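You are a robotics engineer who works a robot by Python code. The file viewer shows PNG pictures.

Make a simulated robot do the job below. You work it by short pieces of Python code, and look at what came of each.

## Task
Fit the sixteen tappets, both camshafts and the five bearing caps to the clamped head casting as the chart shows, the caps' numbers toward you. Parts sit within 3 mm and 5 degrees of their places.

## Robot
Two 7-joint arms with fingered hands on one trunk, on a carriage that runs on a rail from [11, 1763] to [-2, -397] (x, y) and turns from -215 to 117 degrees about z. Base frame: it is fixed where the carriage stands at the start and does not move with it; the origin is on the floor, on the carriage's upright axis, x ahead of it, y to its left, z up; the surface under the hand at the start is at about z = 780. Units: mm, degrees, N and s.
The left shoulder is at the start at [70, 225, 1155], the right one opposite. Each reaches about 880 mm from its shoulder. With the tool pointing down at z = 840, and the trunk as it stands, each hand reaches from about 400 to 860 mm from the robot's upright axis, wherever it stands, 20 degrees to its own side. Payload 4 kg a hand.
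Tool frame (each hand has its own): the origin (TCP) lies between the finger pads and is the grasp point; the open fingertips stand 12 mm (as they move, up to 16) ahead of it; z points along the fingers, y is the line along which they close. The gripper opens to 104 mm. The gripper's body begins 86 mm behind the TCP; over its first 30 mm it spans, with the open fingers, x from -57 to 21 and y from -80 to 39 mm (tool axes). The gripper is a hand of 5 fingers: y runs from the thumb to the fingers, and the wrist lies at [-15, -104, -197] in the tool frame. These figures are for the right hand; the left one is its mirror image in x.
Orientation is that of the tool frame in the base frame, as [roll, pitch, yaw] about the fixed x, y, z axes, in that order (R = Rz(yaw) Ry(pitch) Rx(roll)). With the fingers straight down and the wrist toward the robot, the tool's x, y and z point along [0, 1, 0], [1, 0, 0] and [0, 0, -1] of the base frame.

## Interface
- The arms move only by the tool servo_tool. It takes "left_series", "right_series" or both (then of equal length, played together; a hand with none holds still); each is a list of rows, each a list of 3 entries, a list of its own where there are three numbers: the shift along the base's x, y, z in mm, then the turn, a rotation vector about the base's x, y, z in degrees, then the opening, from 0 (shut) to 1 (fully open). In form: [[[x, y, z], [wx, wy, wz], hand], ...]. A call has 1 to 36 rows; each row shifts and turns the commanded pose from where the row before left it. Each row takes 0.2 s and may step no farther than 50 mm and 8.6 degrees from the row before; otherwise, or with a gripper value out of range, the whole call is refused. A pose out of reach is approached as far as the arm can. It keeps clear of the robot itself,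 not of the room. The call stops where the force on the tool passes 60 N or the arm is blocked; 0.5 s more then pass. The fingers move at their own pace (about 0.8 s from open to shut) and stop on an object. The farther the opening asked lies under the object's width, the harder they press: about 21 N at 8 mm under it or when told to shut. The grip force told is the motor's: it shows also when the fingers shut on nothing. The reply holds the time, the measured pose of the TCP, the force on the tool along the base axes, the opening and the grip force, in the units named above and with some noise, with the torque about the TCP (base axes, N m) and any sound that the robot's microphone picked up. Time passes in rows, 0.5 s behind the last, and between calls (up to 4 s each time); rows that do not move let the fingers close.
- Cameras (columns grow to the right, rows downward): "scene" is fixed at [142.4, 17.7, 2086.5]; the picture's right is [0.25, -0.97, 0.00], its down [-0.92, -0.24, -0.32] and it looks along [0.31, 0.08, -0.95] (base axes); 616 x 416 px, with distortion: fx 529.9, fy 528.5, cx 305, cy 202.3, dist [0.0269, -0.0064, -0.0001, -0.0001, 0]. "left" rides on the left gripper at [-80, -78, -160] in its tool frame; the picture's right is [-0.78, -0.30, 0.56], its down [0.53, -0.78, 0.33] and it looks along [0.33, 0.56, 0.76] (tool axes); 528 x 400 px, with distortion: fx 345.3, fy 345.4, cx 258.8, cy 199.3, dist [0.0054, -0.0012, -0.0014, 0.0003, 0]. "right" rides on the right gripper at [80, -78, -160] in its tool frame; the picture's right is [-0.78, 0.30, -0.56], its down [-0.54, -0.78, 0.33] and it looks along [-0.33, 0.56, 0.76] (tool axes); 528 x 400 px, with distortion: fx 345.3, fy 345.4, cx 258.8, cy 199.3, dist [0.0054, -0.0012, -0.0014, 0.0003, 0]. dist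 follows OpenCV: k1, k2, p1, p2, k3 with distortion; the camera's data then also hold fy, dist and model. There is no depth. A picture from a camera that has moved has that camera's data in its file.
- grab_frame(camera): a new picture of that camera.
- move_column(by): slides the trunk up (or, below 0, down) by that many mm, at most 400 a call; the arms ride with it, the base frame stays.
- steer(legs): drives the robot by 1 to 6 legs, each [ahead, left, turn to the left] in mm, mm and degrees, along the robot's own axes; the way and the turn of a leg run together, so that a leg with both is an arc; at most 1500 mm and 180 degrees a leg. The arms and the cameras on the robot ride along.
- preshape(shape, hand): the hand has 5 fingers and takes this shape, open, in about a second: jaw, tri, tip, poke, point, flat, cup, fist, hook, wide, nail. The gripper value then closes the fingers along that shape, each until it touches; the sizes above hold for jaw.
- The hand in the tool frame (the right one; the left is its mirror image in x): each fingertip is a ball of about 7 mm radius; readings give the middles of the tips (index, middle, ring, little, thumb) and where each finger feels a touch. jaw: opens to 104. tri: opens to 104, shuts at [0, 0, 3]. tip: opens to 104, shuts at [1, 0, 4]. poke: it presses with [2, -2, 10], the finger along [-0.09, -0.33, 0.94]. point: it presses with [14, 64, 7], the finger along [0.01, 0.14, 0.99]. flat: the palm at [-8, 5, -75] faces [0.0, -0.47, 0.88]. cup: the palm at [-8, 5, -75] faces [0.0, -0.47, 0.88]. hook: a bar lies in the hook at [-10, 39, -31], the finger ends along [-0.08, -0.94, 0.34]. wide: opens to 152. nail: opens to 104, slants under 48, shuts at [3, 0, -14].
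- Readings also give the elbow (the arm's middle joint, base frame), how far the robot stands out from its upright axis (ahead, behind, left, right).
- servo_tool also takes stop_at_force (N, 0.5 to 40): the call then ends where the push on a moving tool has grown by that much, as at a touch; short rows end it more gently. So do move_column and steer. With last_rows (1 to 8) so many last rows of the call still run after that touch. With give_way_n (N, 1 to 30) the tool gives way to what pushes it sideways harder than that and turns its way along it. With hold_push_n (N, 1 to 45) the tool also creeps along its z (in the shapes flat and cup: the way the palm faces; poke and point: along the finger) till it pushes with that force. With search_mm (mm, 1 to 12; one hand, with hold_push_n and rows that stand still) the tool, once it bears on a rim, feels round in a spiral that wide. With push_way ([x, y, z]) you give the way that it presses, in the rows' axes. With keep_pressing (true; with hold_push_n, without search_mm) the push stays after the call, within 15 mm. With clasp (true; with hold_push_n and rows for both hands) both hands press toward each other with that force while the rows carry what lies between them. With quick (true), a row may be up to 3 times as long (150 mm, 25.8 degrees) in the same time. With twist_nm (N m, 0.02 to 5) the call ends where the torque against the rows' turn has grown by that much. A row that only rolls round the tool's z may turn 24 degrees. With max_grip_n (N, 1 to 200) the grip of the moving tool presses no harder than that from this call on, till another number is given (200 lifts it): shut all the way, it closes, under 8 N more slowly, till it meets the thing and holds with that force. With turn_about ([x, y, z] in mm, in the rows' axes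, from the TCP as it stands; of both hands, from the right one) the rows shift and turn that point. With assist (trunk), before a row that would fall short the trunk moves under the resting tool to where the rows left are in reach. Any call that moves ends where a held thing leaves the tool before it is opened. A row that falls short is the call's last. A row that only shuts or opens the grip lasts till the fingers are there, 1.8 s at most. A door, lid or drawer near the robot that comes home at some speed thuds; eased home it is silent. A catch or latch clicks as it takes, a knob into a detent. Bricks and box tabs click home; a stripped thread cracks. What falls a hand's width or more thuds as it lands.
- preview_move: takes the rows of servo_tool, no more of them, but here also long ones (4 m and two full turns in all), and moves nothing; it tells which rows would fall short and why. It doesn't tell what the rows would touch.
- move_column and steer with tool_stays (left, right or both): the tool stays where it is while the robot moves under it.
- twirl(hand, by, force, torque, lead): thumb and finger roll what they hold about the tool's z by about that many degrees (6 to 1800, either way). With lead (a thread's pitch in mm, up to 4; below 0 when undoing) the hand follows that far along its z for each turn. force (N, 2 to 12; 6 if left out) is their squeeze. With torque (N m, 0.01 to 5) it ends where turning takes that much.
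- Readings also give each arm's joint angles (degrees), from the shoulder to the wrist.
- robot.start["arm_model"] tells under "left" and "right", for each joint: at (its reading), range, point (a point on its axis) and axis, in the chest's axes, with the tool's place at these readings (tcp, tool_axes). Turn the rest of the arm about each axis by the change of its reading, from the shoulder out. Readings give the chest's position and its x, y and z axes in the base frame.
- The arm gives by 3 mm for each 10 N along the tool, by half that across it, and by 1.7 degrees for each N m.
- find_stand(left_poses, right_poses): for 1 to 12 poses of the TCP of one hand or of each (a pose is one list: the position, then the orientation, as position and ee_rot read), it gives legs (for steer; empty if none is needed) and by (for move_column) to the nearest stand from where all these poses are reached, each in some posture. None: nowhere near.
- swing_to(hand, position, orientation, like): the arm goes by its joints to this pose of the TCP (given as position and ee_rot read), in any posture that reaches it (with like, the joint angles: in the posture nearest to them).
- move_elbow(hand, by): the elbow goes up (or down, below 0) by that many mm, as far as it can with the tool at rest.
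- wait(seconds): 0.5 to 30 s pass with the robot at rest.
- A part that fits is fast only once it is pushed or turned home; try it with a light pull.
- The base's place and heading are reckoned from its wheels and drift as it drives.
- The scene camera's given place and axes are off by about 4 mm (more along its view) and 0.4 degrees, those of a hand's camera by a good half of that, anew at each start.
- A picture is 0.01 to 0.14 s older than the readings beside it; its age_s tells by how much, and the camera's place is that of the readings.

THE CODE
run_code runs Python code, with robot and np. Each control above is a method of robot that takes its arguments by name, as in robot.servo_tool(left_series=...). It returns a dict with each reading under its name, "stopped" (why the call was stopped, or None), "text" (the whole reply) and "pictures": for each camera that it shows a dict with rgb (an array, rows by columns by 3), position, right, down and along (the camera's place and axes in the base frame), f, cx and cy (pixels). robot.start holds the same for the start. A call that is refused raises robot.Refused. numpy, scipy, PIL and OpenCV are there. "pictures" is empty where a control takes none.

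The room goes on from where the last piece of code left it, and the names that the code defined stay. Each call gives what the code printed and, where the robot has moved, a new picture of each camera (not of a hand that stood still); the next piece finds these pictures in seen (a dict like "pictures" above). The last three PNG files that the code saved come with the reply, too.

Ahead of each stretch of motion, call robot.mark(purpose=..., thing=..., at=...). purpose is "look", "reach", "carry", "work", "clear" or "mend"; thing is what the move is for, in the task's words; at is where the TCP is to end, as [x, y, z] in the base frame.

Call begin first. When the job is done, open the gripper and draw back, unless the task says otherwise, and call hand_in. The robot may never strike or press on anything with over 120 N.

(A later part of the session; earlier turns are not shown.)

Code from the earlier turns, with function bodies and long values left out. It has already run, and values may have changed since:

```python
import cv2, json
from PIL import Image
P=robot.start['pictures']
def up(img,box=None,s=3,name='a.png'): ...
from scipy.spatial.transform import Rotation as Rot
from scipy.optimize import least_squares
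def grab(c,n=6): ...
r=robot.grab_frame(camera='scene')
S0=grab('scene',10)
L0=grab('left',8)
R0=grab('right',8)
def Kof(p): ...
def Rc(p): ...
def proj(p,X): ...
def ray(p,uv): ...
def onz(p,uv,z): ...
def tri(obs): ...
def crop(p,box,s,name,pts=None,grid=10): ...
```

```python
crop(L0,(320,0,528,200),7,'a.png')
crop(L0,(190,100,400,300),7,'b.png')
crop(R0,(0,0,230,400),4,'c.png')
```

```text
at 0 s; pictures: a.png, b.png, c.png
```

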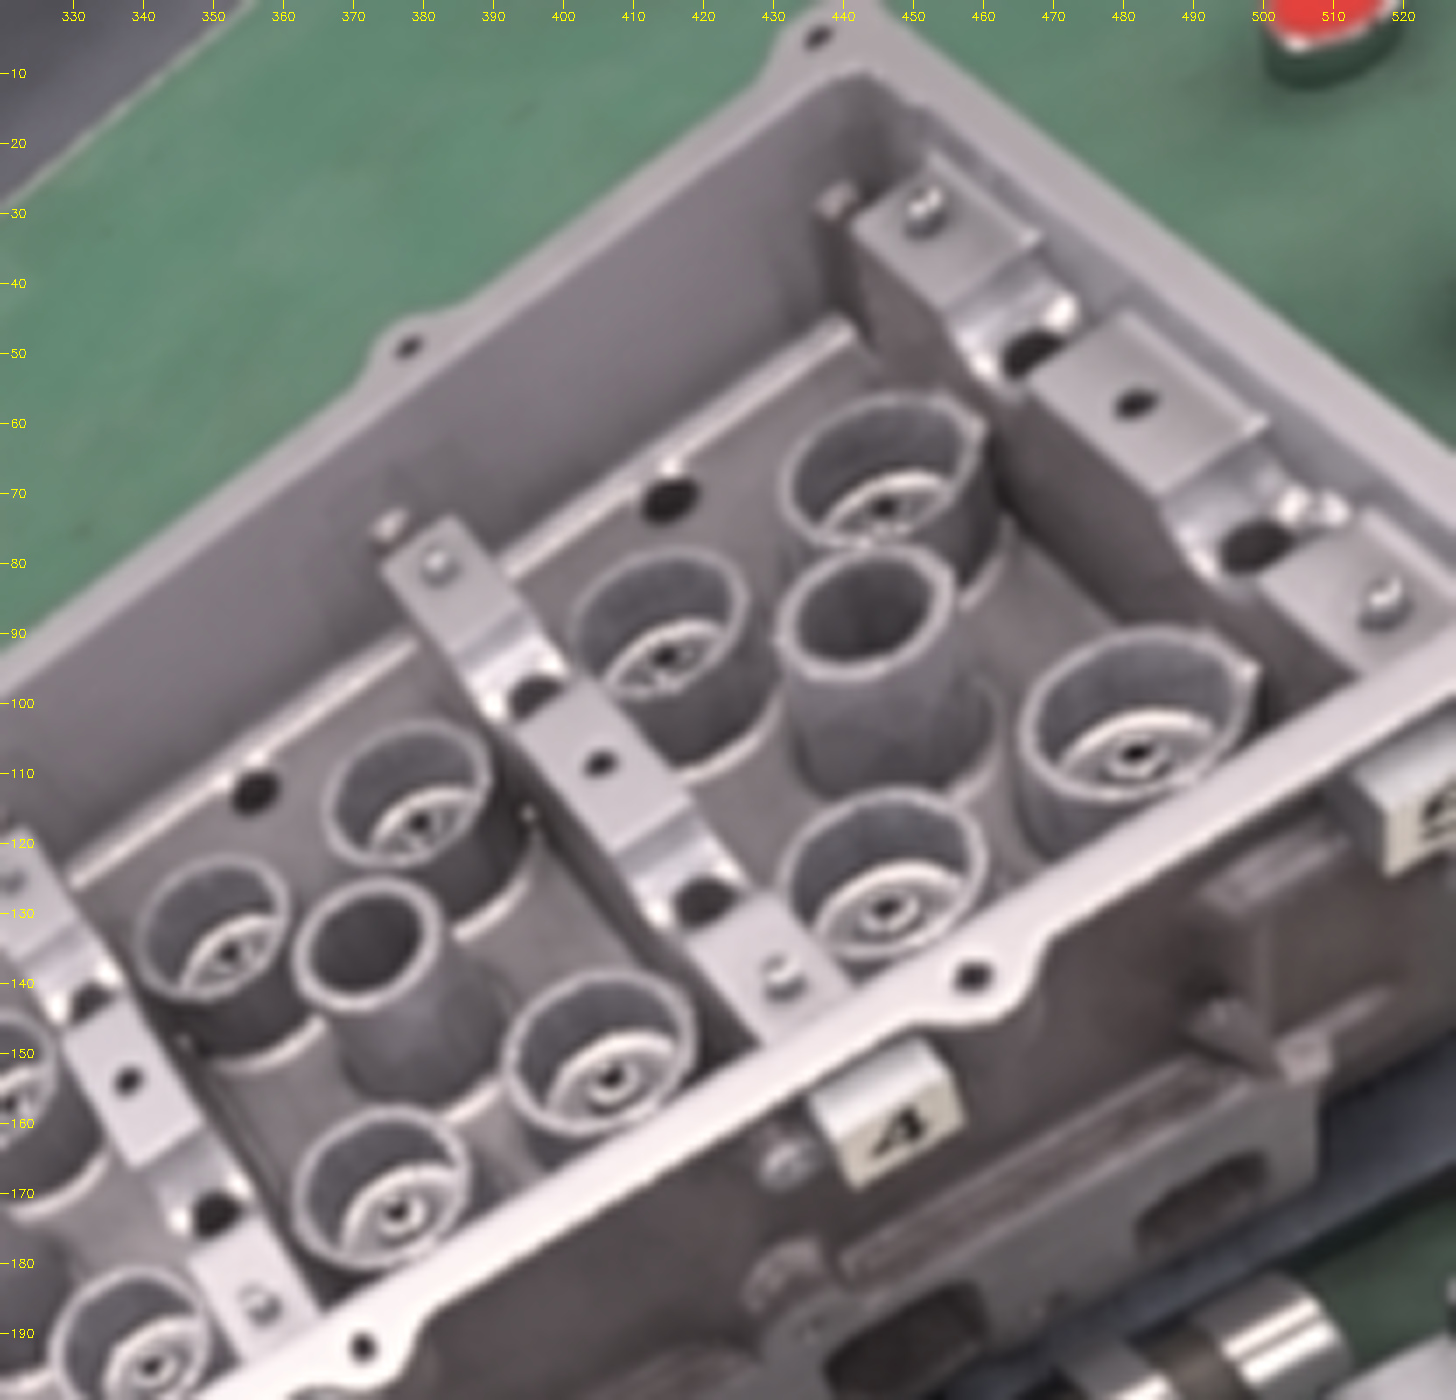

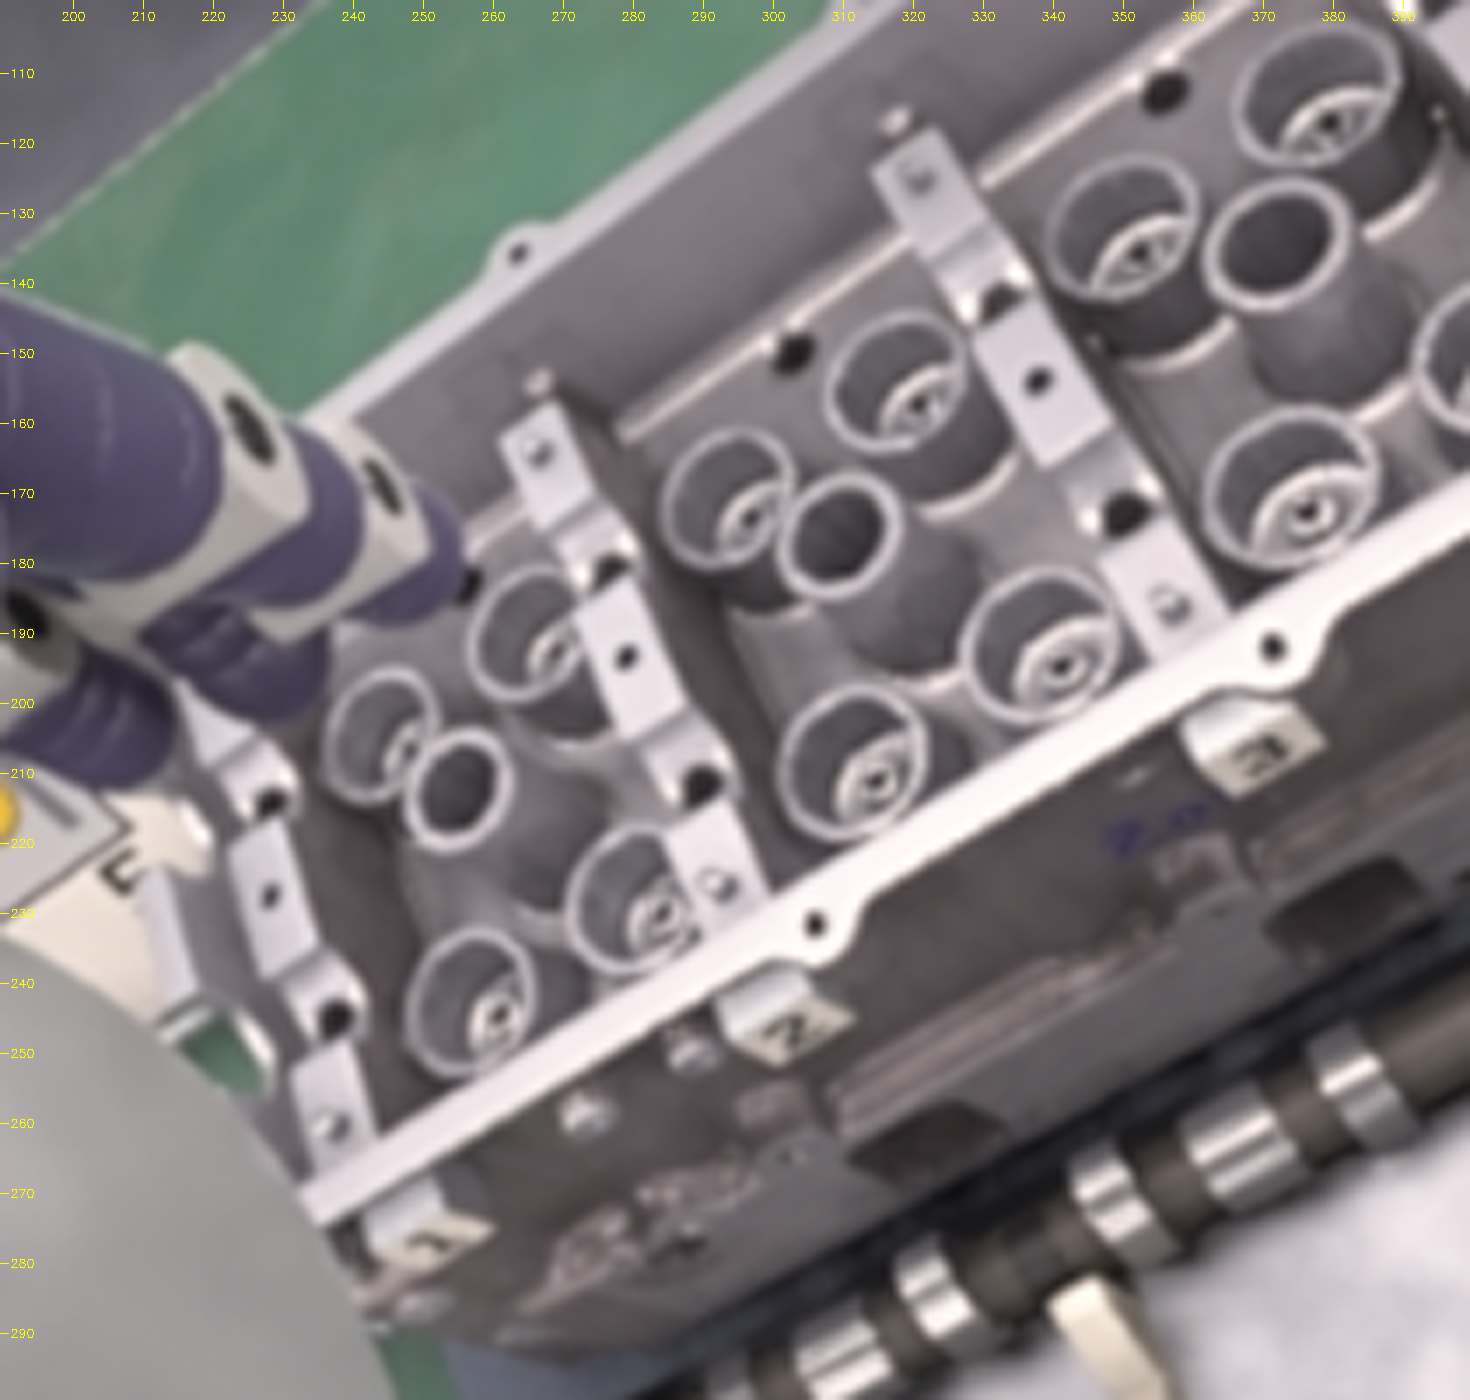

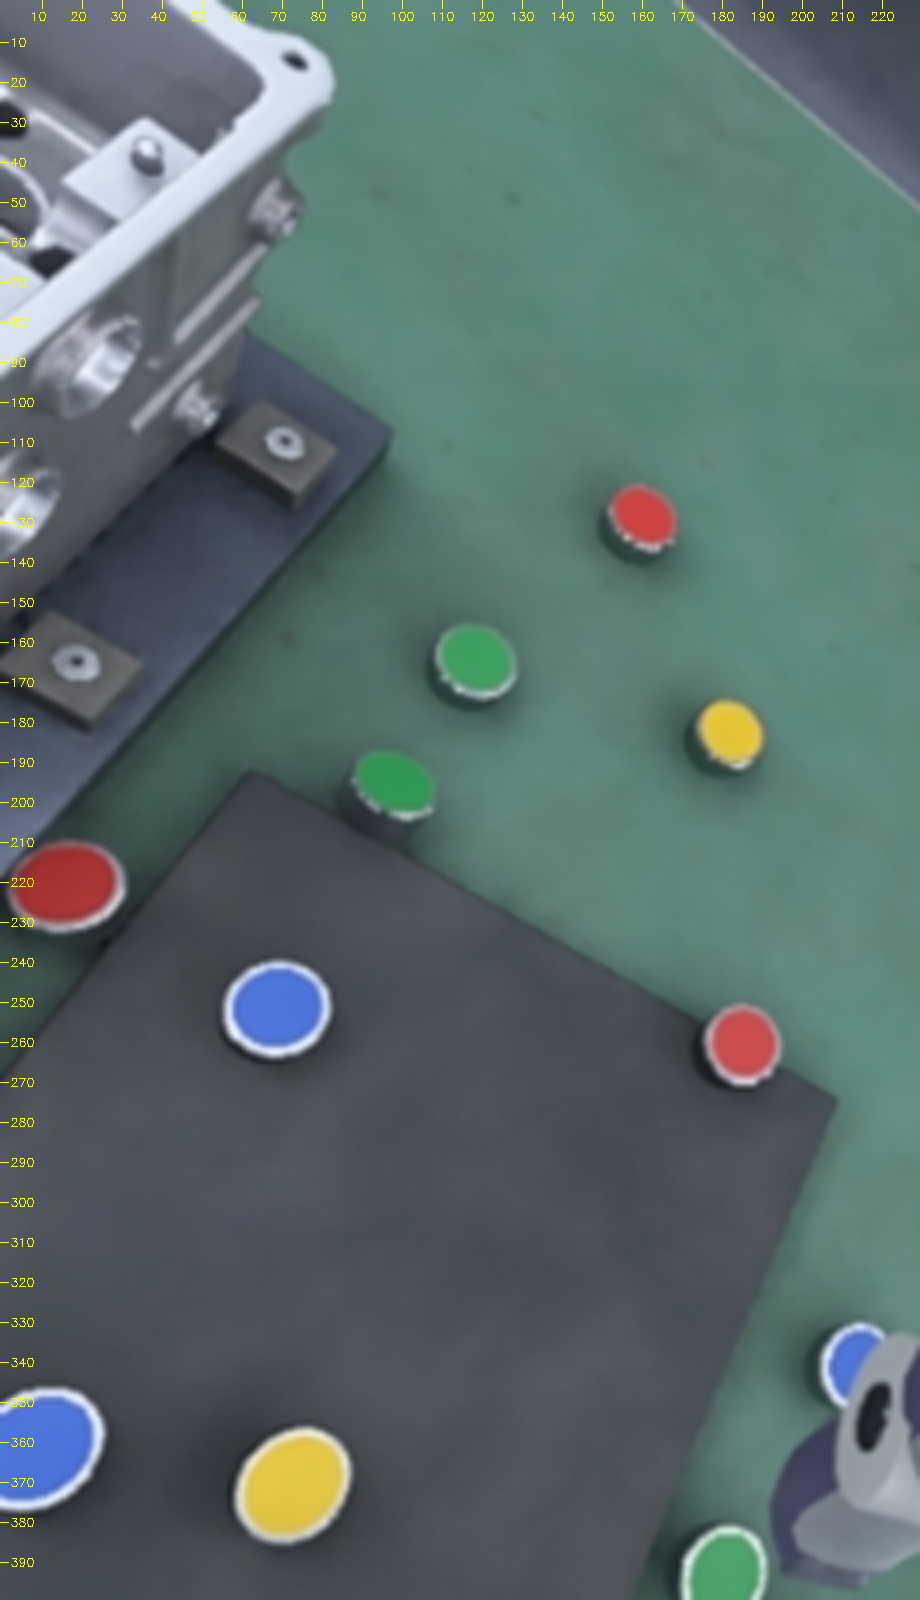

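```python
def gray(p): return cv2.cvtColor(p['rgb'],cv2.COLOR_RGB2GRAY).astype(float)
def dark(p,uv,r=3):
    g=gray(p); u,v=uv
    for it in range(5):
        yy,xx=np.mgrid[0:g.shape[0],0:g.shape[1]]
        m=(xx-u)**2+(yy-v)**2<=r*r
        vals=g[m]; th=vals.min()+0.6*(np.percentile(vals,80)-vals.min())
        w=np.clip(th-g,0,None)*m
        u=(w*xx).sum()/w.sum(); v=(w*yy).sum()/w.sum()
    return np.array([u,v])
sa=lambda X,Y:(190+X/6-.5,55+Y/6-.5)
feat={'P1':(sa(238,357),(227.8,227.3),None),'P2':(sa(493,417),(278.8,193.4),None),'P3':(sa(756,480),(337.7,153.8),None),'P4':(sa(1017,541),(405,108.4),None),'P5':(sa(1276,600),(481.7,57),None),
'B2':(sa(610,180),(263,136),None),'B3':(sa(853,236),(313.5,98),None),'B4':(sa(1132,299),(377.8,49),None),'B5':(sa(1355,349),(436,4.9),(73,14.8)),
'F3':(sa(734,672),(371,192),None),'F4':(sa(1024,741),(458,138.7),None)}
F0={}
for k,(s,l,r_) in feat.items():
    o=[(S0,dark(S0,s,2.5)),(L0,dark(L0,l,3.2))]
    if r_: o.append((R0,dark(R0,r_,4)))
    F0[k]=o
    X,e=tri(o); print(k,X.round(1),e)
X,e=tri([F0['B5'][1],F0['B5'][2]]);print(X,e)
def colmask(p,c):
    a=p['rgb'].astype(float); R,G,B=a[...,0],a[...,1],a[...,2]; s=R+G+B+1
    return {'r':(R-np.maximum(G,B))/s,'y':(np.minimum(R,G)-B)/s,'b':(B-np.maximum(R,G))/s,'g':(G-np.maximum(R,B))/s}[c]
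def blob(p,uv,c,r):
    m=colmask(p,c); yy,xx=np.mgrid[0:m.shape[0],0:m.shape[1]]; u,v=uv
    for it in range(4):
        d=np.hypot(xx-u,yy-v); top=np.median(m[d<r*0.35]); th=top*(0.5 if c!='g' else 0.68)
        w=np.clip((m-th)/(top*.2)+.5,0,1)*(d<r*1.3)
        u=(w*xx).sum()/w.sum(); v=(w*yy).sum()/w.sum()
    return np.array([u,v]),np.sqrt(w.sum()/np.pi)
TS={'r1':(457.5,133.5),'g1':(444.3,163),'y1':(480.7,160),'g2':(442,182.5),'r2':(497.5,203),'r3':(415.3,204.3),'b1':(441,212),'r4':(375,221),'b2':(411,226.6),'b3':(527.6,240.6),'b4':(437.6,258.6),'y2':(462.7,260),'y3':(394.3,266.3),'g3':(516.3,267),'g4':(414.3,288.4),'y4':(543,290.6)}
TR={'r1':(160,128.5),'g1':(118.5,164),'y1':(182,182.5),'g2':(98,195),'r2':(185,260),'r3':(16,220),'b1':(69,251.5),'y2':(72.5,370.5)}
for k,uv in TS.items():
    b,r=blob(S0,uv,k[0],5.5); X=onz(S0,b,805)[0]
    s=''
    if k in TR:
        b2,r2=blob(R0,TR[k],k[0],12); X2,e=tri([(S0,b),(R0,b2)]); s=f'{X2.round(1)} {e}'
    print(k,b.round(1),round(r,1),X.round(1),s)
```

```text
P1 [692.2 354.9 917.6] [array([-0.3,  0.2]), array([ 0.1, -0.5])]
P2 [695.8 247.8 910.7] [array([-0.1,  0. ]), array([ 0.1, -0.2])]
P3 [699.8 136.7 903.6] [array([0.2, 0.1]), array([-0.3,  0.2])]
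P4 [695.9  25.5 910.1] [array([0.5, 0.7]), array([-1.6,  0. ])]
P5 [690.7 -80.  918.5] [array([0.4, 1.1]), array([-2.4, -0.6])]
B2 [807.2 227.2 924.8] [array([-0.,  0.]), array([ 0., -0.])]
B3 [807.6 122.4 923.8] [array([0.5, 0.2]), array([-0.7,  0.4])]
B4 [805.6   3.9 926.2] [array([0.7, 0.6]), array([-1.5,  0.3])]
B5 [794.1 -85.2 939.9] [array([-0.6,  1.7]), array([-2.2, -0.9]), array([2.3, 0.3])]
F3 [619.  125.  893.4] [array([0.2, 0.1]), array([-0.3,  0.1])]
F4 [603.6   4.2 927.3] [array([0.2, 1. ]), array([-1.9, -0.9])]
[788.71580486 -85.0717036  942.67833345] [array([-0.4, -0.5]), array([-0.4,  0.8])]
r1 [458.2 133.2] 4.0 [ 845.3 -218.9  805. ] [ 858.  -221.9  777.3] [array([-0.9,  0.6]), array([ 1.7, -0.4])]
g1 [444.9 163. ] 3.6 [ 751.7 -199.8  805. ] [ 755.1 -201.2  789.4] [array([-0.7,  1.2]), array([ 2.1, -1.7])]
y1 [481.1 159.9] 4.1 [ 784.3 -289.2  805. ] [ 810.2 -300.5  749.2] [array([-0.9,  0.5]), array([ 1.5, -0.3])]
g2 [442.5 182.3] 3.3 [ 697.1 -203.   805. ] [ 692.  -202.7  806.6] [array([-0.3,  1.6]), array([ 1.7, -2.7])]
r2 [498.3 204.4] 2.9 [ 673.5 -350.1  805. ] [ 618.7 -310.8  937.4] [array([-0.6, -0.2]), array([1.1, 0.7])]
r3 [415.6 204.5] 4.1 [ 620.1 -147.8  805. ] [ 613.1 -147.7  814.6] [array([0.2, 1.4]), array([ 0.7, -3.1])]
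b1 [441.  212.2] 4.6 [ 616.3 -213.7  805. ] [ 605.5 -211.4  826.5] [array([0.4, 1.2]), array([ 0. , -2.8])]
r4 [375.4 221.2] 4.1 [550.9 -58.5 805. ] 
b2 [411.3 226.9] 4.6 [ 559.2 -148.7  805. ] 
b3 [528.1 240.7] 4.5 [ 597.3 -434.4  805. ] 
b4 [437.9 259.1] 4.7 [ 494.8 -227.3  805. ] 
y2 [463. 260.] 4.5 [ 508.1 -287.2  805. ] [ 498.6 -280.3  837.3] [array([0.3, 0.2]), array([-0.5, -0.5])]
y3 [394.7 266.2] 4.4 [ 450.4 -128.6  805. ] 
g3 [516.8 266.9] 4.1 [ 524.5 -416.1  805. ] 
g4 [414.6 288.8] 4.2 [ 408.3 -185.9  805. ] 
y4 [543.4 290.7] 4.6 [ 482.7 -484.8  805. ]
at 0 s; pictures: none, as the robot has not moved
```

```python
AM=robot.start['arm_model']
def fk(side,q):
    m=AM[side]; R=np.eye(3); t=np.zeros(3); pts=[]
    for i in range(7):
        a=np.array(m['axis'][i]);a/=np.linalg.norm(a); p=np.array(m['point'][i])
        pts.append(R@p+t)
        Ri=Rot.from_rotvec(a*np.radians(q[i]-m['at'][i])).as_matrix()
        t=R@(p-Ri@p)+t; R=R@Ri
    return R@np.array(m['tcp'])+t, R@np.array(m['tool_axes']).T, pts
def ik(side,P,R,q0):
    rg=np.array(AM[side]['range']); mid=rg.mean(1); h=(rg[:,1]-rg[:,0])/2
    def f(q):
        p,r,_=fk(side,q)
        return np.r_[p-P,Rot.from_matrix(r@R.T).as_rotvec()*300,0.8*((q-mid)/h)**3]
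    s=least_squares(f,np.clip(q0,rg[:,0]+1,rg[:,1]-1),bounds=(rg[:,0],rg[:,1]),max_nfev=60)
    return s.x,np.linalg.norm(s.fun[:6]),np.min(np.minimum(s.x-rg[:,0],rg[:,1]-s.x))
def Rz(a): return Rot.from_euler('z',a,degrees=True).as_matrix()
RD=Rot.from_euler('xyz',[180,0,90],degrees=True).as_matrix()
poses=[[735,325,900],[655,325,900],[735,-55,900],[655,-55,900],[845,-219,800],[483,-485,800],[408,-186,800],[597,-434,800],[551,-58,800],[450,-128,800]]
print(robot.find_stand(right_poses=[p+[180,0,90] for p in poses])['text'])
for th,cy,cz in[(25,100,1155),(30,50,1155),(35,30,1155),(40,0,1155),(30,80,1250),(40,0,1250),(35,40,1300)]:
    out=[]
    for p in poses:
        P_=Rz(-th)@(np.array(p)-[0,cy,cz]); R_=Rz(-th)@RD
        q,e,mg=ik('right',P_,R_,np.array(AM['right']['at']))
        out.append(f'{e:.0f}/{mg:.0f}/e{q[3]:.0f}')
    print(th,cy,cz,out)
```

```text
legs: [[0.0, 0.0, 60.0]]
by: 100.0
25 100 1155 ['0/34/e52', '0/38/e74', '0/37/e95', '0/31/e113', '0/6/e46', '0/33/e88', '0/0/e143', '0/36/e82', '0/11/e127', '0/0/e142']
30 50 1155 ['0/32/e46', '0/37/e69', '0/35/e98', '0/28/e116', '0/17/e56', '0/27/e97', '17/0/e144', '0/36/e91', '0/9/e130', '12/0/e144']
35 30 1155 ['0/37/e49', '0/34/e71', '0/35/e101', '0/25/e119', '0/22/e61', '0/22/e99', '26/0/e144', '0/32/e94', '0/8/e132', '21/0/e144']
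40 0 1155 ['0/41/e49', '0/37/e70', '0/34/e104', '0/23/e121', '0/32/e66', '0/15/e103', '39/0/e144', '0/25/e98', '0/8/e133', '31/0/e144']
30 80 1250 ['0/36/e48', '0/30/e70', '0/28/e93', '0/20/e111', '0/2/e36', '0/27/e80', '35/0/e132', '0/37/e74', '11/0/e118', '53/0/e130']
40 0 1250 ['0/37/e40', '0/38/e64', '0/25/e98', '0/18/e115', '0/33/e53', '0/6/e93', '58/0/e137', '0/9/e88', '8/0/e121', '58/0/e134']
35 40 1300 ['0/32/e36', '0/34/e62', '0/22/e91', '0/13/e109', '0/5/e33', '0/20/e79', '1/0/e125', '0/19/e74', '24/0/e111', '26/0/e123']
at 0 s; pictures: scene
```

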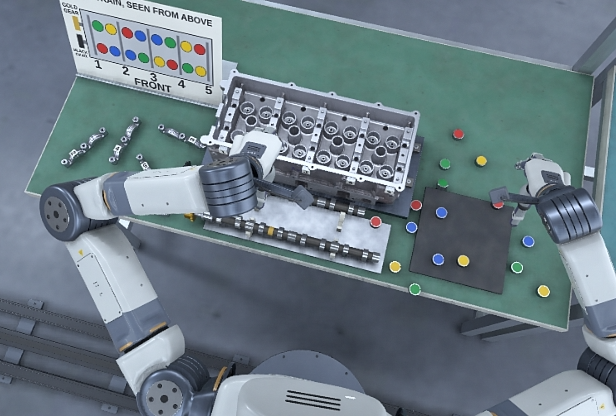

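```python
import time
t0=time.time()
bores=[[735,325,900],[655,325,900],[735,-55,900],[655,-55,900],[735,325,970],[655,-55,970]]
picks=[[845,-219,800],[483,-485,800],[408,-186,800],[551,-58,800],[450,-128,800],[408,-186,950]]
for th,cy,cz in[(25,100,1155),(20,130,1155),(25,100,1080),(20,120,1080),(30,80,1080),(25,100,1020)]:
    out=[]
    for p in bores:
        P_=Rz(-th)@(np.array(p)-[0,cy,cz]); R_=Rz(-th)@RD
        q,e,mg=ik('right',P_,R_,np.array(AM['right']['at']))
        out.append(f'{e:.0f}/{mg:.0f}/e{q[3]:.0f}')
    print(th,cy,cz,out)
    for p in picks:
        out=[]
        for yaw in(-45,-20,0,20):
            P_=Rz(-th)@(np.array(p)-[0,cy,cz]); R_=Rz(-th+yaw)@RD
            q,e,mg=ik('right',P_,R_,np.array(AM['right']['at']))
            out.append(f'{e:.0f}/{mg:.0f}/e{q[3]:.0f}')
        print('    ',p,out)
print(time.time()-t0)
```

```text
25 100 1155 ['0/34/e52', '0/38/e74', '0/37/e95', '0/31/e113', '0/34/e53', '0/30/e114']
     [845, -219, 800] ['0/34/e44', '0/38/e49', '0/6/e46', '52/0/e59']
     [483, -485, 800] ['0/20/e101', '0/28/e95', '0/33/e88', '0/36/e78']
     [408, -186, 800] ['9/0/e144', '10/0/e144', '0/0/e143', '0/6/e138']
     [551, -58, 800] ['0/19/e122', '0/13/e127', '0/11/e127', '0/16/e125']
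     [450, -128, 800] ['0/3/e141', '1/0/e143', '0/0/e142', '0/0/e138']
     [408, -186, 950] ['58/0/e144', '59/0/e144', '41/0/e144', '14/0/e144']
20 130 1155 ['0/30/e51', '0/35/e74', '0/36/e91', '0/34/e110', '0/31/e52', '0/33/e111']
     [845, -219, 800] ['0/30/e32', '0/32/e39', '6/0/e38', '65/0/e56']
     [483, -485, 800] ['0/27/e96', '0/35/e90', '0/35/e82', '0/38/e71']
     [408, -186, 800] ['0/1/e143', '0/0/e143', '0/0/e139', '0/10/e134']
     [551, -58, 800] ['0/23/e120', '0/13/e124', '0/12/e125', '0/21/e122']
     [450, -128, 800] ['0/6/e138', '0/1/e140', '0/0/e139', '0/5/e135']
     [408, -186, 950] ['42/0/e144', '40/0/e144', '22/0/e144', '0/1/e143']
25 100 1080 ['0/34/e53', '0/37/e75', '0/44/e96', '0/30/e114', '0/33/e50', '0/30/e112']
     [845, -219, 800] ['0/37/e51', '0/36/e56', '0/7/e53', '50/0/e63']
     [483, -485, 800] ['0/21/e106', '0/20/e100', '0/22/e92', '0/26/e83']
     [408, -186, 800] ['46/0/e144', '47/0/e144', '28/0/e144', '3/0/e144']
     [551, -58, 800] ['0/14/e127', '0/12/e132', '0/11/e133', '0/13/e131']
     [450, -128, 800] ['17/0/e144', '31/0/e144', '24/0/e144', '3/0/e144']
     [408, -186, 950] ['47/0/e144', '47/0/e144', '31/0/e144', '6/0/e144']
20 120 1080 ['0/29/e49', '0/34/e72', '0/41/e92', '0/33/e111', '0/27/e46', '0/30/e109']
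     [845, -219, 800] ['0/41/e43', '0/33/e48', '0/2/e44', '60/0/e61']
     [483, -485, 800] ['0/26/e102', '0/23/e97', '49/0/e100', '0/26/e79']
     [408, -186, 800] ['32/0/e144', '33/0/e144', '15/0/e144', '0/2/e142']
     [551, -58, 800] ['0/16/e125', '0/14/e130', '0/14/e130', '0/17/e127']
     [450, -128, 800] ['4/0/e144', '17/0/e144', '10/0/e144', '0/2/e142']
     [408, -186, 950] ['34/0/e144', '34/0/e144', '19/0/e144', '0/1/e143']
30 80 1080 ['0/39/e56', '0/28/e77', '0/42/e99', '0/27/e117', '0/38/e54', '0/29/e115']
     [845, -219, 800] ['0/36/e57', '0/39/e62', '0/12/e59', '42/0/e66']
     [483, -485, 800] ['0/16/e109', '0/16/e103', '0/22/e95', '0/26/e86']
     [408, -186, 800] ['59/0/e144', '59/0/e144', '40/0/e144', '13/0/e144']
     [551, -58, 800] ['0/12/e130', '0/9/e135', '0/8/e136', '0/11/e133']
     [450, -128, 800] ['28/0/e144', '44/0/e144', '37/0/e144', '16/0/e144']
     [408, -186, 950] ['58/0/e144', '58/0/e144', '42/0/e144', '17/0/e144']
25 100 1020 ['0/33/e51', '0/35/e73', '0/35/e94', '0/31/e113', '0/30/e44', '0/26/e108']
     [845, -219, 800] ['0/38/e53', '0/35/e58', '0/7/e55', '51/0/e66']
     [483, -485, 800] ['0/14/e107', '0/10/e102', '55/0/e106', '0/18/e84']
     [408, -186, 800] ['58/0/e144', '58/0/e144', '40/0/e144', '13/0/e144']
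     [551, -58, 800] ['0/11/e129', '0/9/e135', '0/9/e135', '0/11/e133']
     [450, -128, 800] ['28/0/e144', '43/0/e144', '35/0/e144', '15/0/e144']
     [408, -186, 950] ['23/0/e144', '23/0/e144', '10/0/e144', '0/3/e141']
29.975111484527588
at 0 s; pictures: none, as the robot has not moved
```

```python
LOG=[]
def show(r,side='right'):
    ks=['stopped','time']+[f'{side}_{k}' for k in('position','ee_rot','contact_force','ft_torque','grip_width','grasp_force','fingertips','joint angles')]
    for k in ks: print(k,r.get(k))
    for k in r:
        if k not in robot.start and k not in ks: print('*',k,r[k])
robot.mark(purpose='reach',thing='tappets',at=[642,59,1104])
r=robot.steer(legs=[[0,120,0],[0,0,22]]); print(r['text'])
r=robot.preshape(shape='tip',hand='right'); show(r)
ST=r
```

```text
time: 2.8
left_position: [363.6, 450.8, 1198.1]
left_ee_rot: [180.0, 0.1, 112.0]
left_contact_force: [0.0, 0.1, -0.3]
left_ft_torque: [-0.02, 0.02, 0.01]
left_grip_width: 103.5
left_grasp_force: 0.1
left_shape: jaw
left_fingertips: [[-6.9, 58.0, 2.9], [10.3, 58.7, 4.7], [28.6, 60.3, 0.0], [43.1, 57.2, -18.9], [-0.9, -58.6, 1.9]]
left_joint angles: [104.6, 45.3, -59.1, 117.7, 82.5, -109.8, 66.8]
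left_elbow: [118.6, 656.4, 1229.8]
right_position: [643.0, 59.6, 1104.6]
right_ee_rot: [-180.0, 0.0, 112.1]
right_contact_force: [0.0, -0.5, 0.4]
right_ft_torque: [0.01, -0.03, -0.04]
right_grip_width: 103.7
right_grasp_force: 0.1
right_shape: jaw
right_fingertips: [[5.7, 57.7, 2.8], [-10.9, 59.0, 3.9], [-27.6, 58.9, -0.3], [-43.2, 56.8, -19.2], [0.2, -59.0, 2.5]]
right_joint angles: [77.1, 54.9, -46.3, 105.2, -115.3, 96.2, -141.8]
right_elbow: [439.4, -239.1, 1123.9]
trunk travel left (down, up): [-650.0, 290.0]
robot x, y, heading: [-3.9, 121.5, 22.2]
stands out: [824.0, 396.0, 1772.0, 729.0]
chest position: [0.7, 120.1, 1154.8]
chest axes: [[0.9275, 0.3739, 0.0], [-0.3739, 0.9275, -0.0006], [-0.0002, 0.0006, 1.0]]
stopped None
time 3.7
right_position [643.2, 59.1, 1104.4]
right_ee_rot [-180.0, 0.0, 112.1]
right_contact_force [-0.4, 0.0, -0.2]
right_ft_torque [0.01, 0.02, -0.02]
right_grip_width 103.1
right_grasp_force 0.0
right_fingertips [[0.6, 57.8, 2.9], [-8.8, -3.9, -41.6], [-24.0, -7.4, -51.0], [-36.8, -9.3, -54.6], [0.2, -59.0, 2.5]]
right_joint angles [77.1, 54.9, -46.3, 105.2, -115.4, 96.2, -141.8]
at 4 s; pictures: scene, right, left
```

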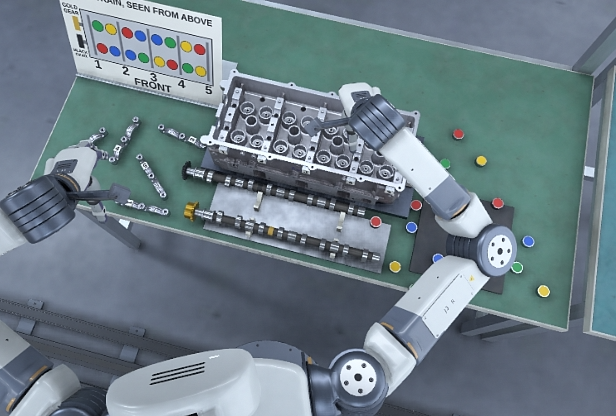

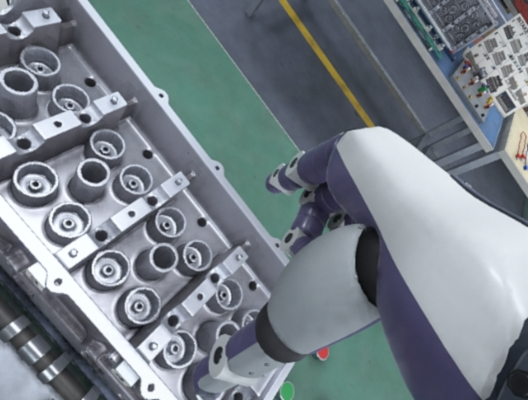

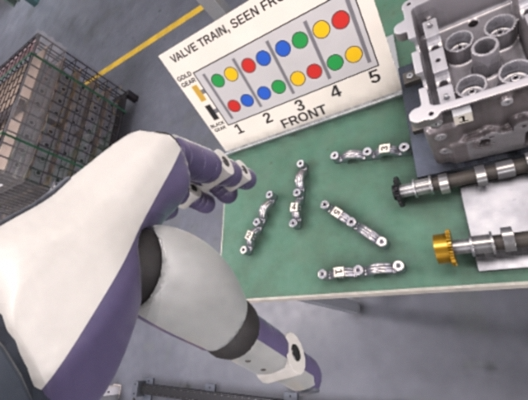

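```python
S1=grab('scene',8); R1=grab('right',8); L1=grab('left',8)
for p in(R1,L1): print({k:v for k,v in p.items() if k!='rgb'})
crop(R1,(0,0,200,200),7,'a.png')
crop(R1,(0,150,290,400),5,'b.png')
crop(L1,(230,0,528,300),5,'c.png')
```

```text
{'position': array([ 540.6,  104.6, 1264.5]), 'right': array([ 0.5631, -0.6087,  0.5589]), 'down': array([-0.5204, -0.7865, -0.3325]), 'along': array([ 0.642 , -0.1036, -0.7597]), 'f': 345.3, 'cx': 258.8, 'cy': 199.3, 'fy': 345.4, 'dist': array([ 0.0054, -0.0012, -0.0014,  0.0003,  0.    ]), 'model': 'radial', 'age_s': 0.116}
{'position': array([ 323.8,  345.7, 1358.3]), 'right': array([ 0.0138, -0.8305, -0.5569]), 'down': array([-0.9198,  0.2079, -0.3328]), 'along': array([ 0.3922,  0.5168, -0.7611]), 'f': 345.3, 'cx': 258.8, 'cy': 199.3, 'fy': 345.4, 'dist': array([ 0.0054, -0.0012, -0.0014,  0.0003,  0.    ]), 'model': 'radial', 'age_s': 0.13}
at 4 s; pictures: a.png, b.png, c.png
```

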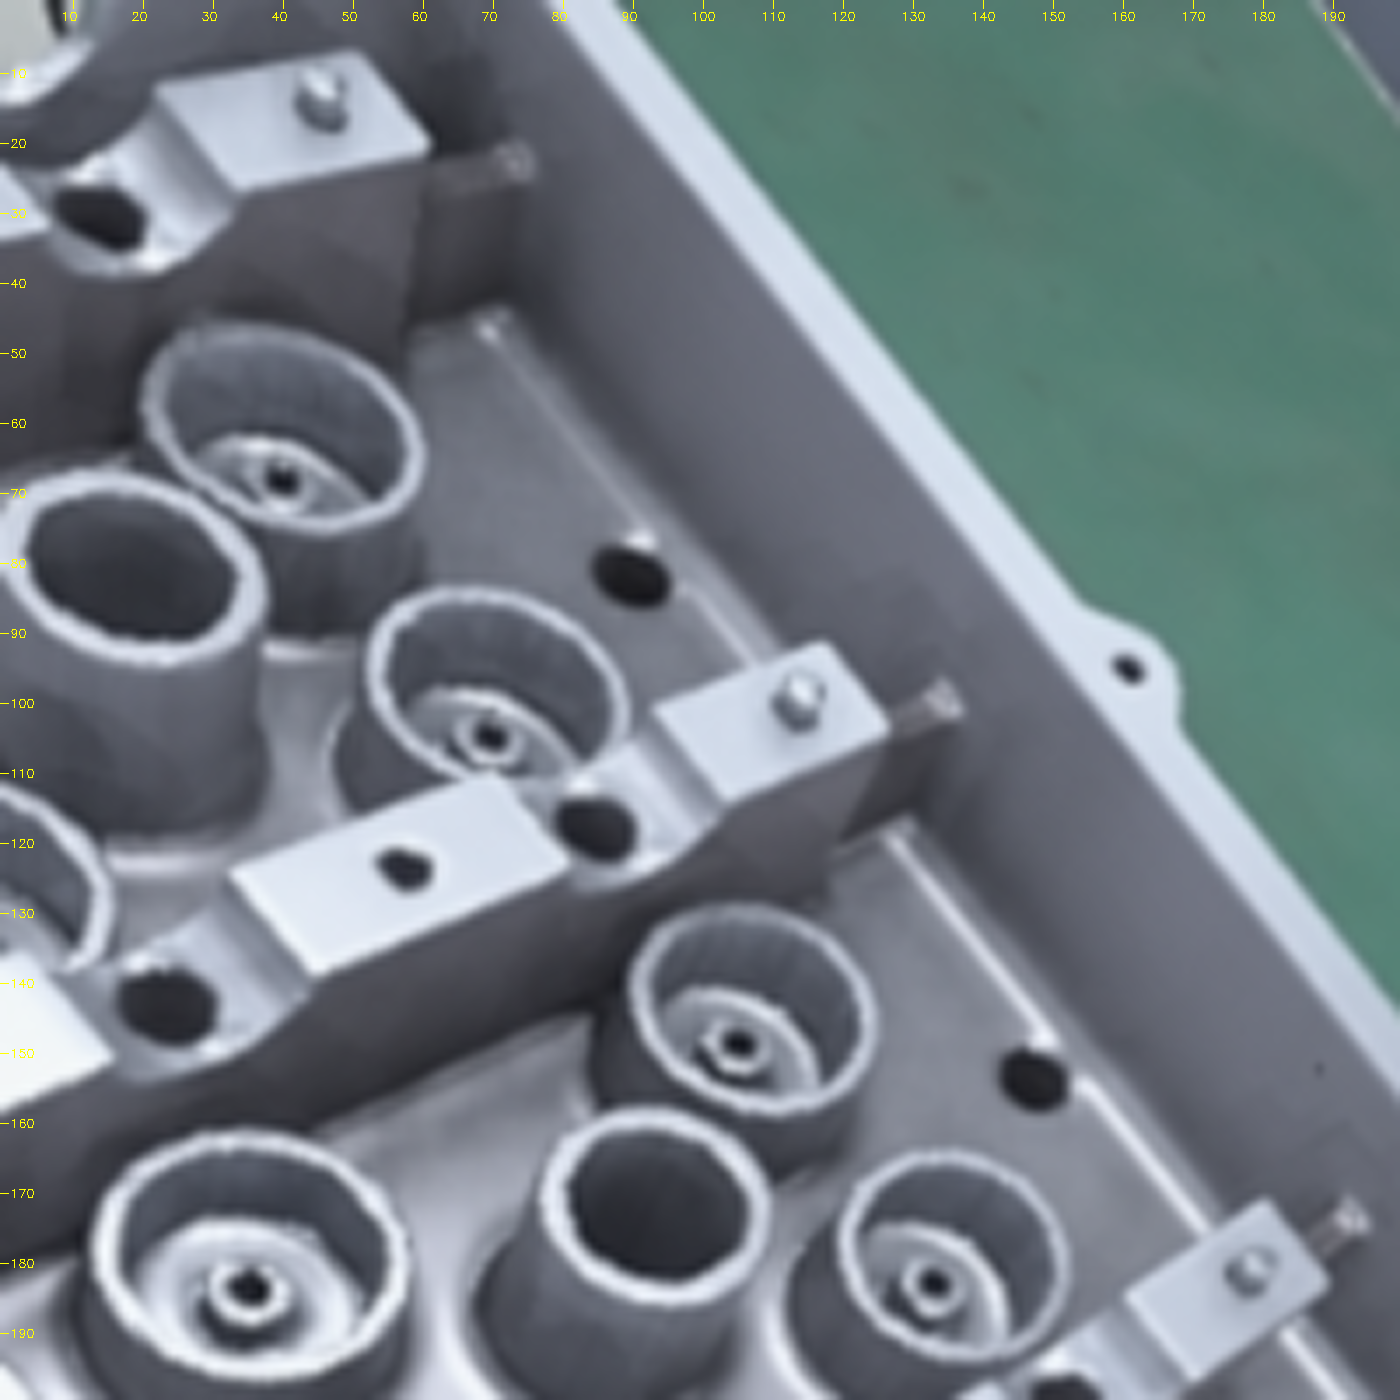

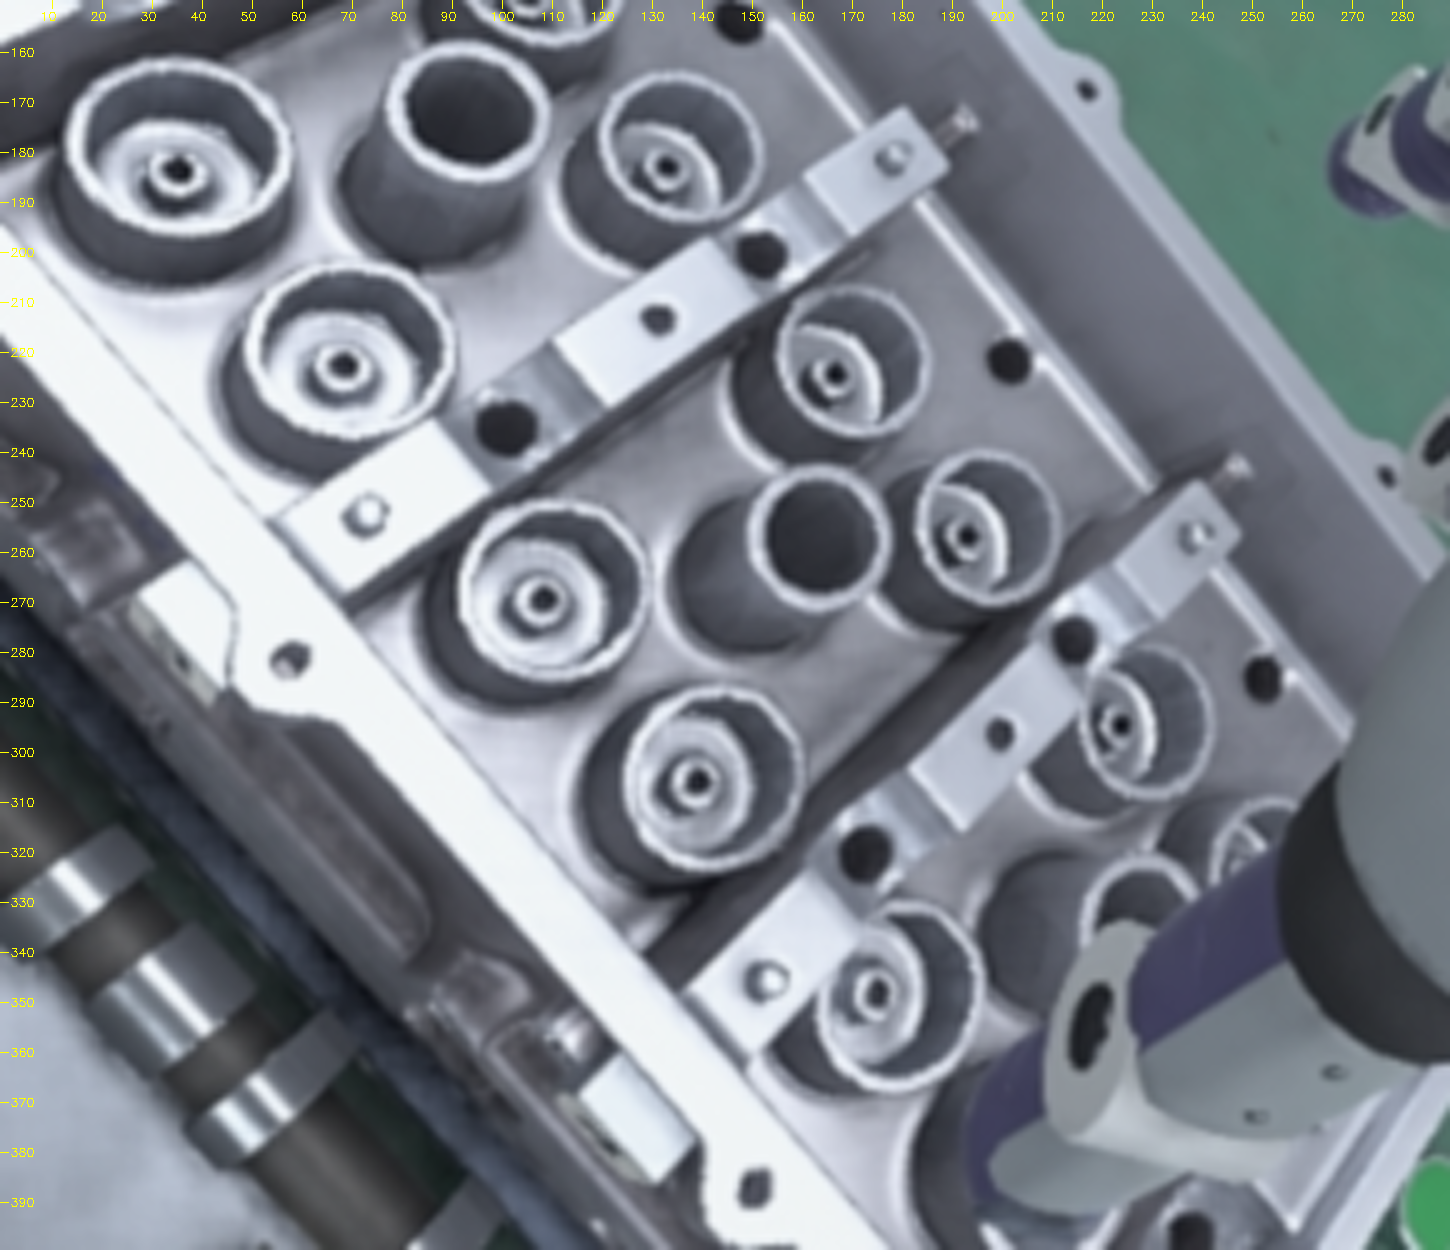

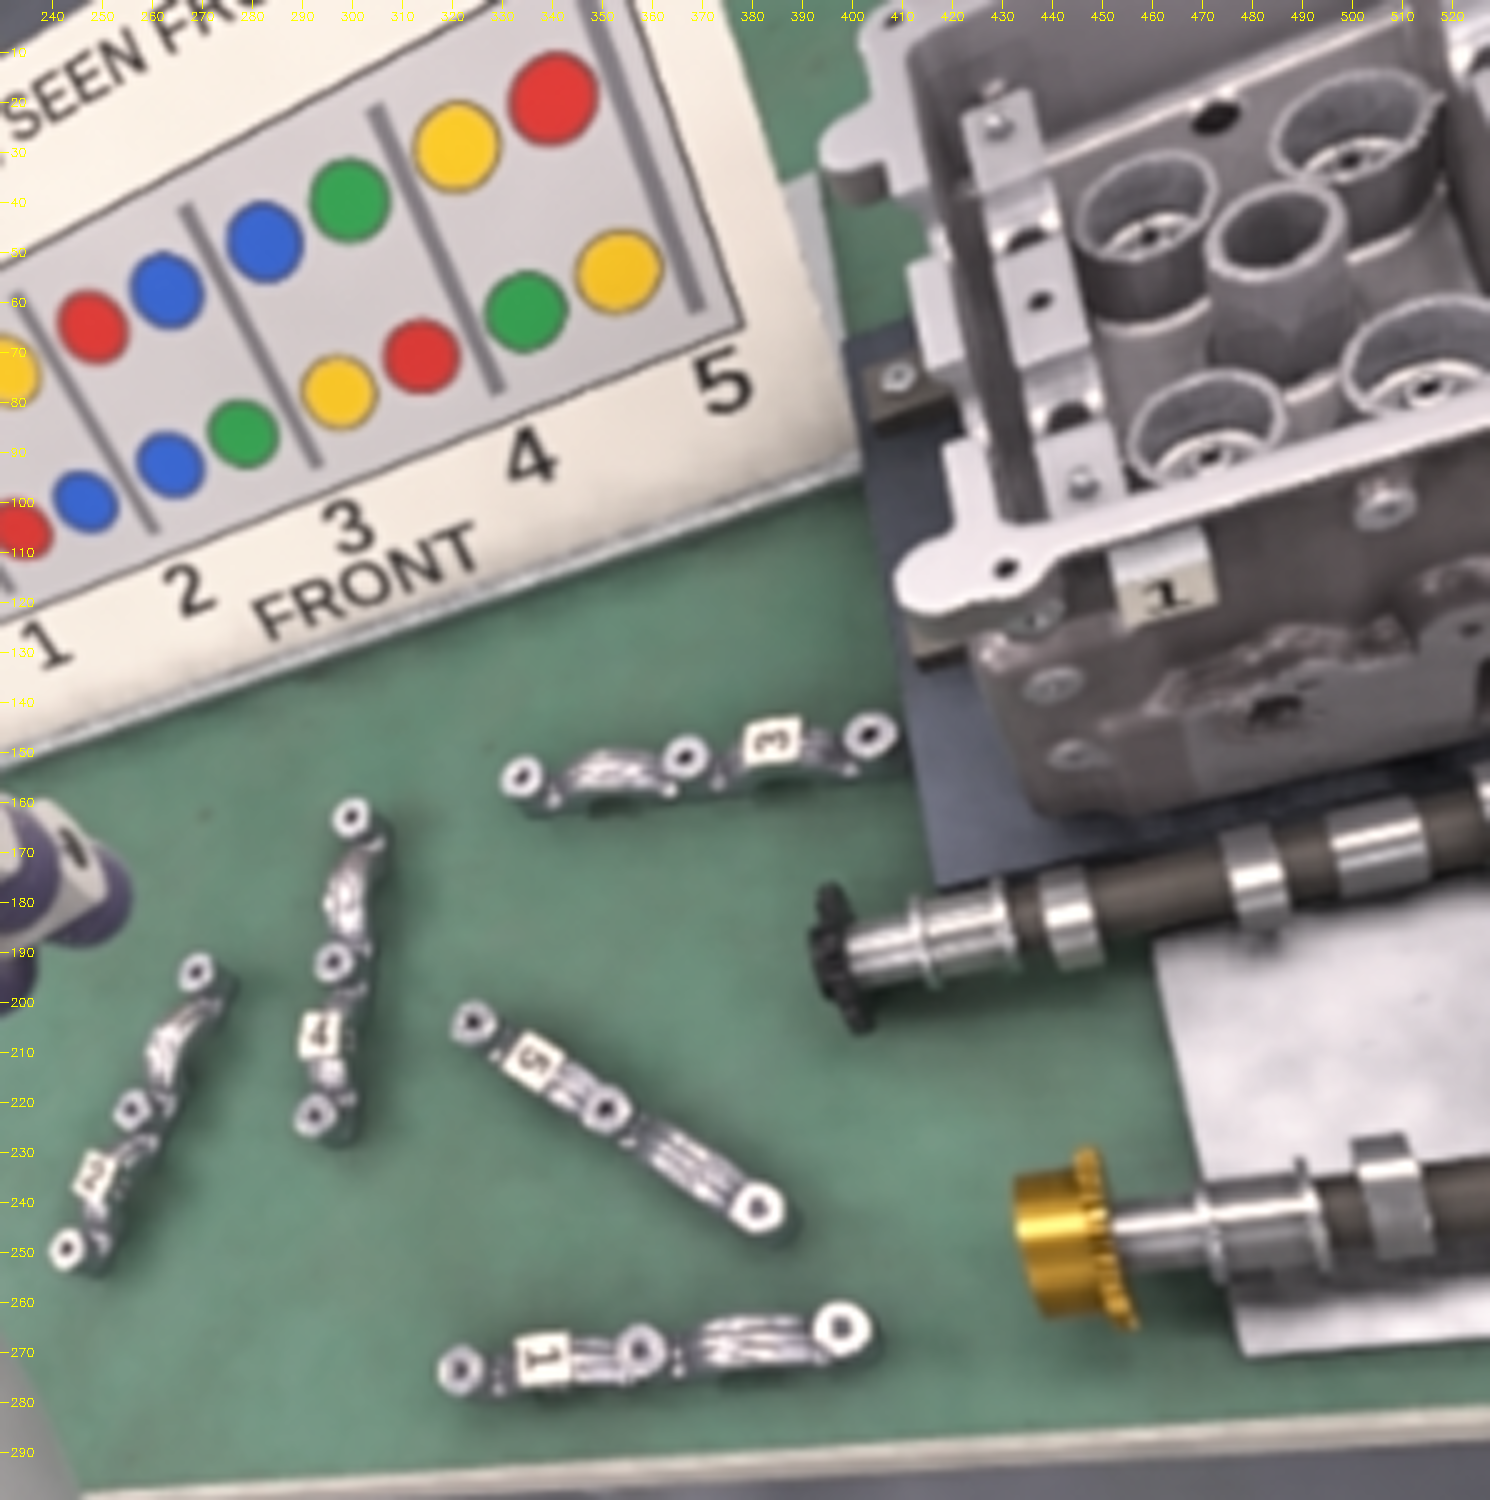

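```python
def dark(p,uv,r=3):
    if 'g' not in p: p['g']=gray(p)
    g=p['g']; u,v=uv; H,W=g.shape
    for it in range(5):
        x0,x1=max(int(u-r-1),0),min(int(u+r+3),W); y0,y1=max(int(v-r-1),0),min(int(v+r+3),H)
        yy,xx=np.mgrid[y0:y1,x0:x1]; gg=g[y0:y1,x0:x1]
        m=np.clip(r+.5-np.hypot(xx-u,yy-v),0,1)
        vals=gg[m>.5]; th=vals.min()+0.6*(np.percentile(vals,85)-vals.min())
        w=np.clip(th-gg,0,None)*m
        u=(w*xx).sum()/w.sum(); v=(w*yy).sum()/w.sum()
    return np.array([u,v])
# names: vB1..vB8, vF1..vF8 (left to right)
OBS=[]  # (pic name, feature, uv)
PIC={'S0':S0,'L0':L0,'R0':R0,'S1':S1,'L1':L1,'R1':R1}
def add(pn,d,r):
    for k,uv in d.items(): OBS.append((pn,k,dark(PIC[pn],uv,r)))
add('S0',{k:sa(*v) for k,v in dict(P1=(238,357),P2=(493,417),P3=(756,480),P4=(1017,541),P5=(1276,600),B1=(266,100),B2=(610,180),B3=(853,236),B4=(1132,299),B5=(1355,349),F1=(121,523),F3=(734,672),F4=(1024,741),F5=(1257,797)).items()},2.3)
add('S0',{k:sa(*v) for k,v in dict(vB1=(346,332),vB2=(457,358),vB3=(595,391),vB4=(706,417),vB5=(846,449),vB6=(959,476),vB7=(1096,508),vB8=(1212,535),vF4=(657,587),vF5=(800,622),vF6=(915,648),vF7=(1054,682),vF8=(1171,710)).items()},1.5)
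add('S0',{k:sa(*v) for k,v in dict(h1=(435,267),h2=(680,324),h3=(927,382),h4=(1172,440)).items()},3.5)
add('L0',dict(P1=(227.8,227.3),P2=(278.8,193.4),P3=(337.7,153.8),P4=(405,108.4),P5=(481.7,57),B2=(263,136),B3=(313.5,98),B4=(377.8,49),B5=(436,4.9),F2=(305.8,231.3),F3=(371,192),F4=(458,138.7)),3.2)
add('L0',dict(vB8=(445.6,71.8),vB7=(414.6,93.2),vB6=(379.6,117),vB5=(352.2,135.6),vB4=(320.6,157),vB3=(296.4,173.2),vF8=(481.7,107),vF7=(446,129.2),vF6=(406.6,153.3),vF5=(376.2,172.5),vF4=(341,194.5),vF3=(314.4,210.8),vF2=(283.8,230),vF1=(260.8,244.4)),1.9)
add('L0',dict(h4=(415,70.7),h3=(355.8,112.5),h2=(303,149.8)),5)
add('R0',dict(B5=(73,14.8)),4)
add('R1',dict(P2=(57.2,123.4),P3=(131.2,213),P4=(199.4,296.3),B2=(160.4,94.6),B3=(217,167.5),F3=(57.7,281),F4=(150.5,387)),4.8)
add('R1',dict(B4=(276.8,244.5)),2.8)
add('R1',dict(vB1=(39.8,68.2),vB2=(69.6,104.8),vB3=(105,148.7),vB4=(132.8,182.8),vB5=(166.6,224),vB6=(193,256.6),vB7=(223.8,294.4),vF3=(35.2,183.6),vF4=(68.4,222.6),vF5=(108.2,269.4),vF6=(138.8,305.6),vF7=(175,348.2)),2.8)
add('R1',dict(h1=(89.7,81.7),h2=(147.3,153.5),h3=(201.6,221.4),h4=(252.2,285)),6.5)
add('L1',dict(P1=(437.6,59.6),F1=(430.8,113.2)),3.4)
add('L1',dict(vB1=(459.6,46.8),vB2=(499.6,31.6),vF1=(472,91),vF2=(515,77)),1.9)
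add('L1',dict(h1=(472.6,23)),6)
for k,uv in TS.items():
    if k!='r2': OBS.append(('S0','T'+k,blob(S0,uv,k[0],5.5)[0]))
OBS.append(('S0','Tr2',blob(S1,(498,203),'r',5.5)[0]))
for k,uv in TR.items(): OBS.append(('R0','T'+k,blob(R0,uv,k[0],12)[0]))
for k,uv in dict(g1=(288,391),r1=(323,353)).items(): print(blob(R1,uv,k[0],9))
crop(S1,(50,100,240,240),7,'a.png')
```

```text
(array([286.88812122, 391.16437699]), np.float64(6.659449071218032))
(array([323.219259  , 352.74754442]), np.float64(4.5930608015440235))
at 4 s; pictures: a.png
```

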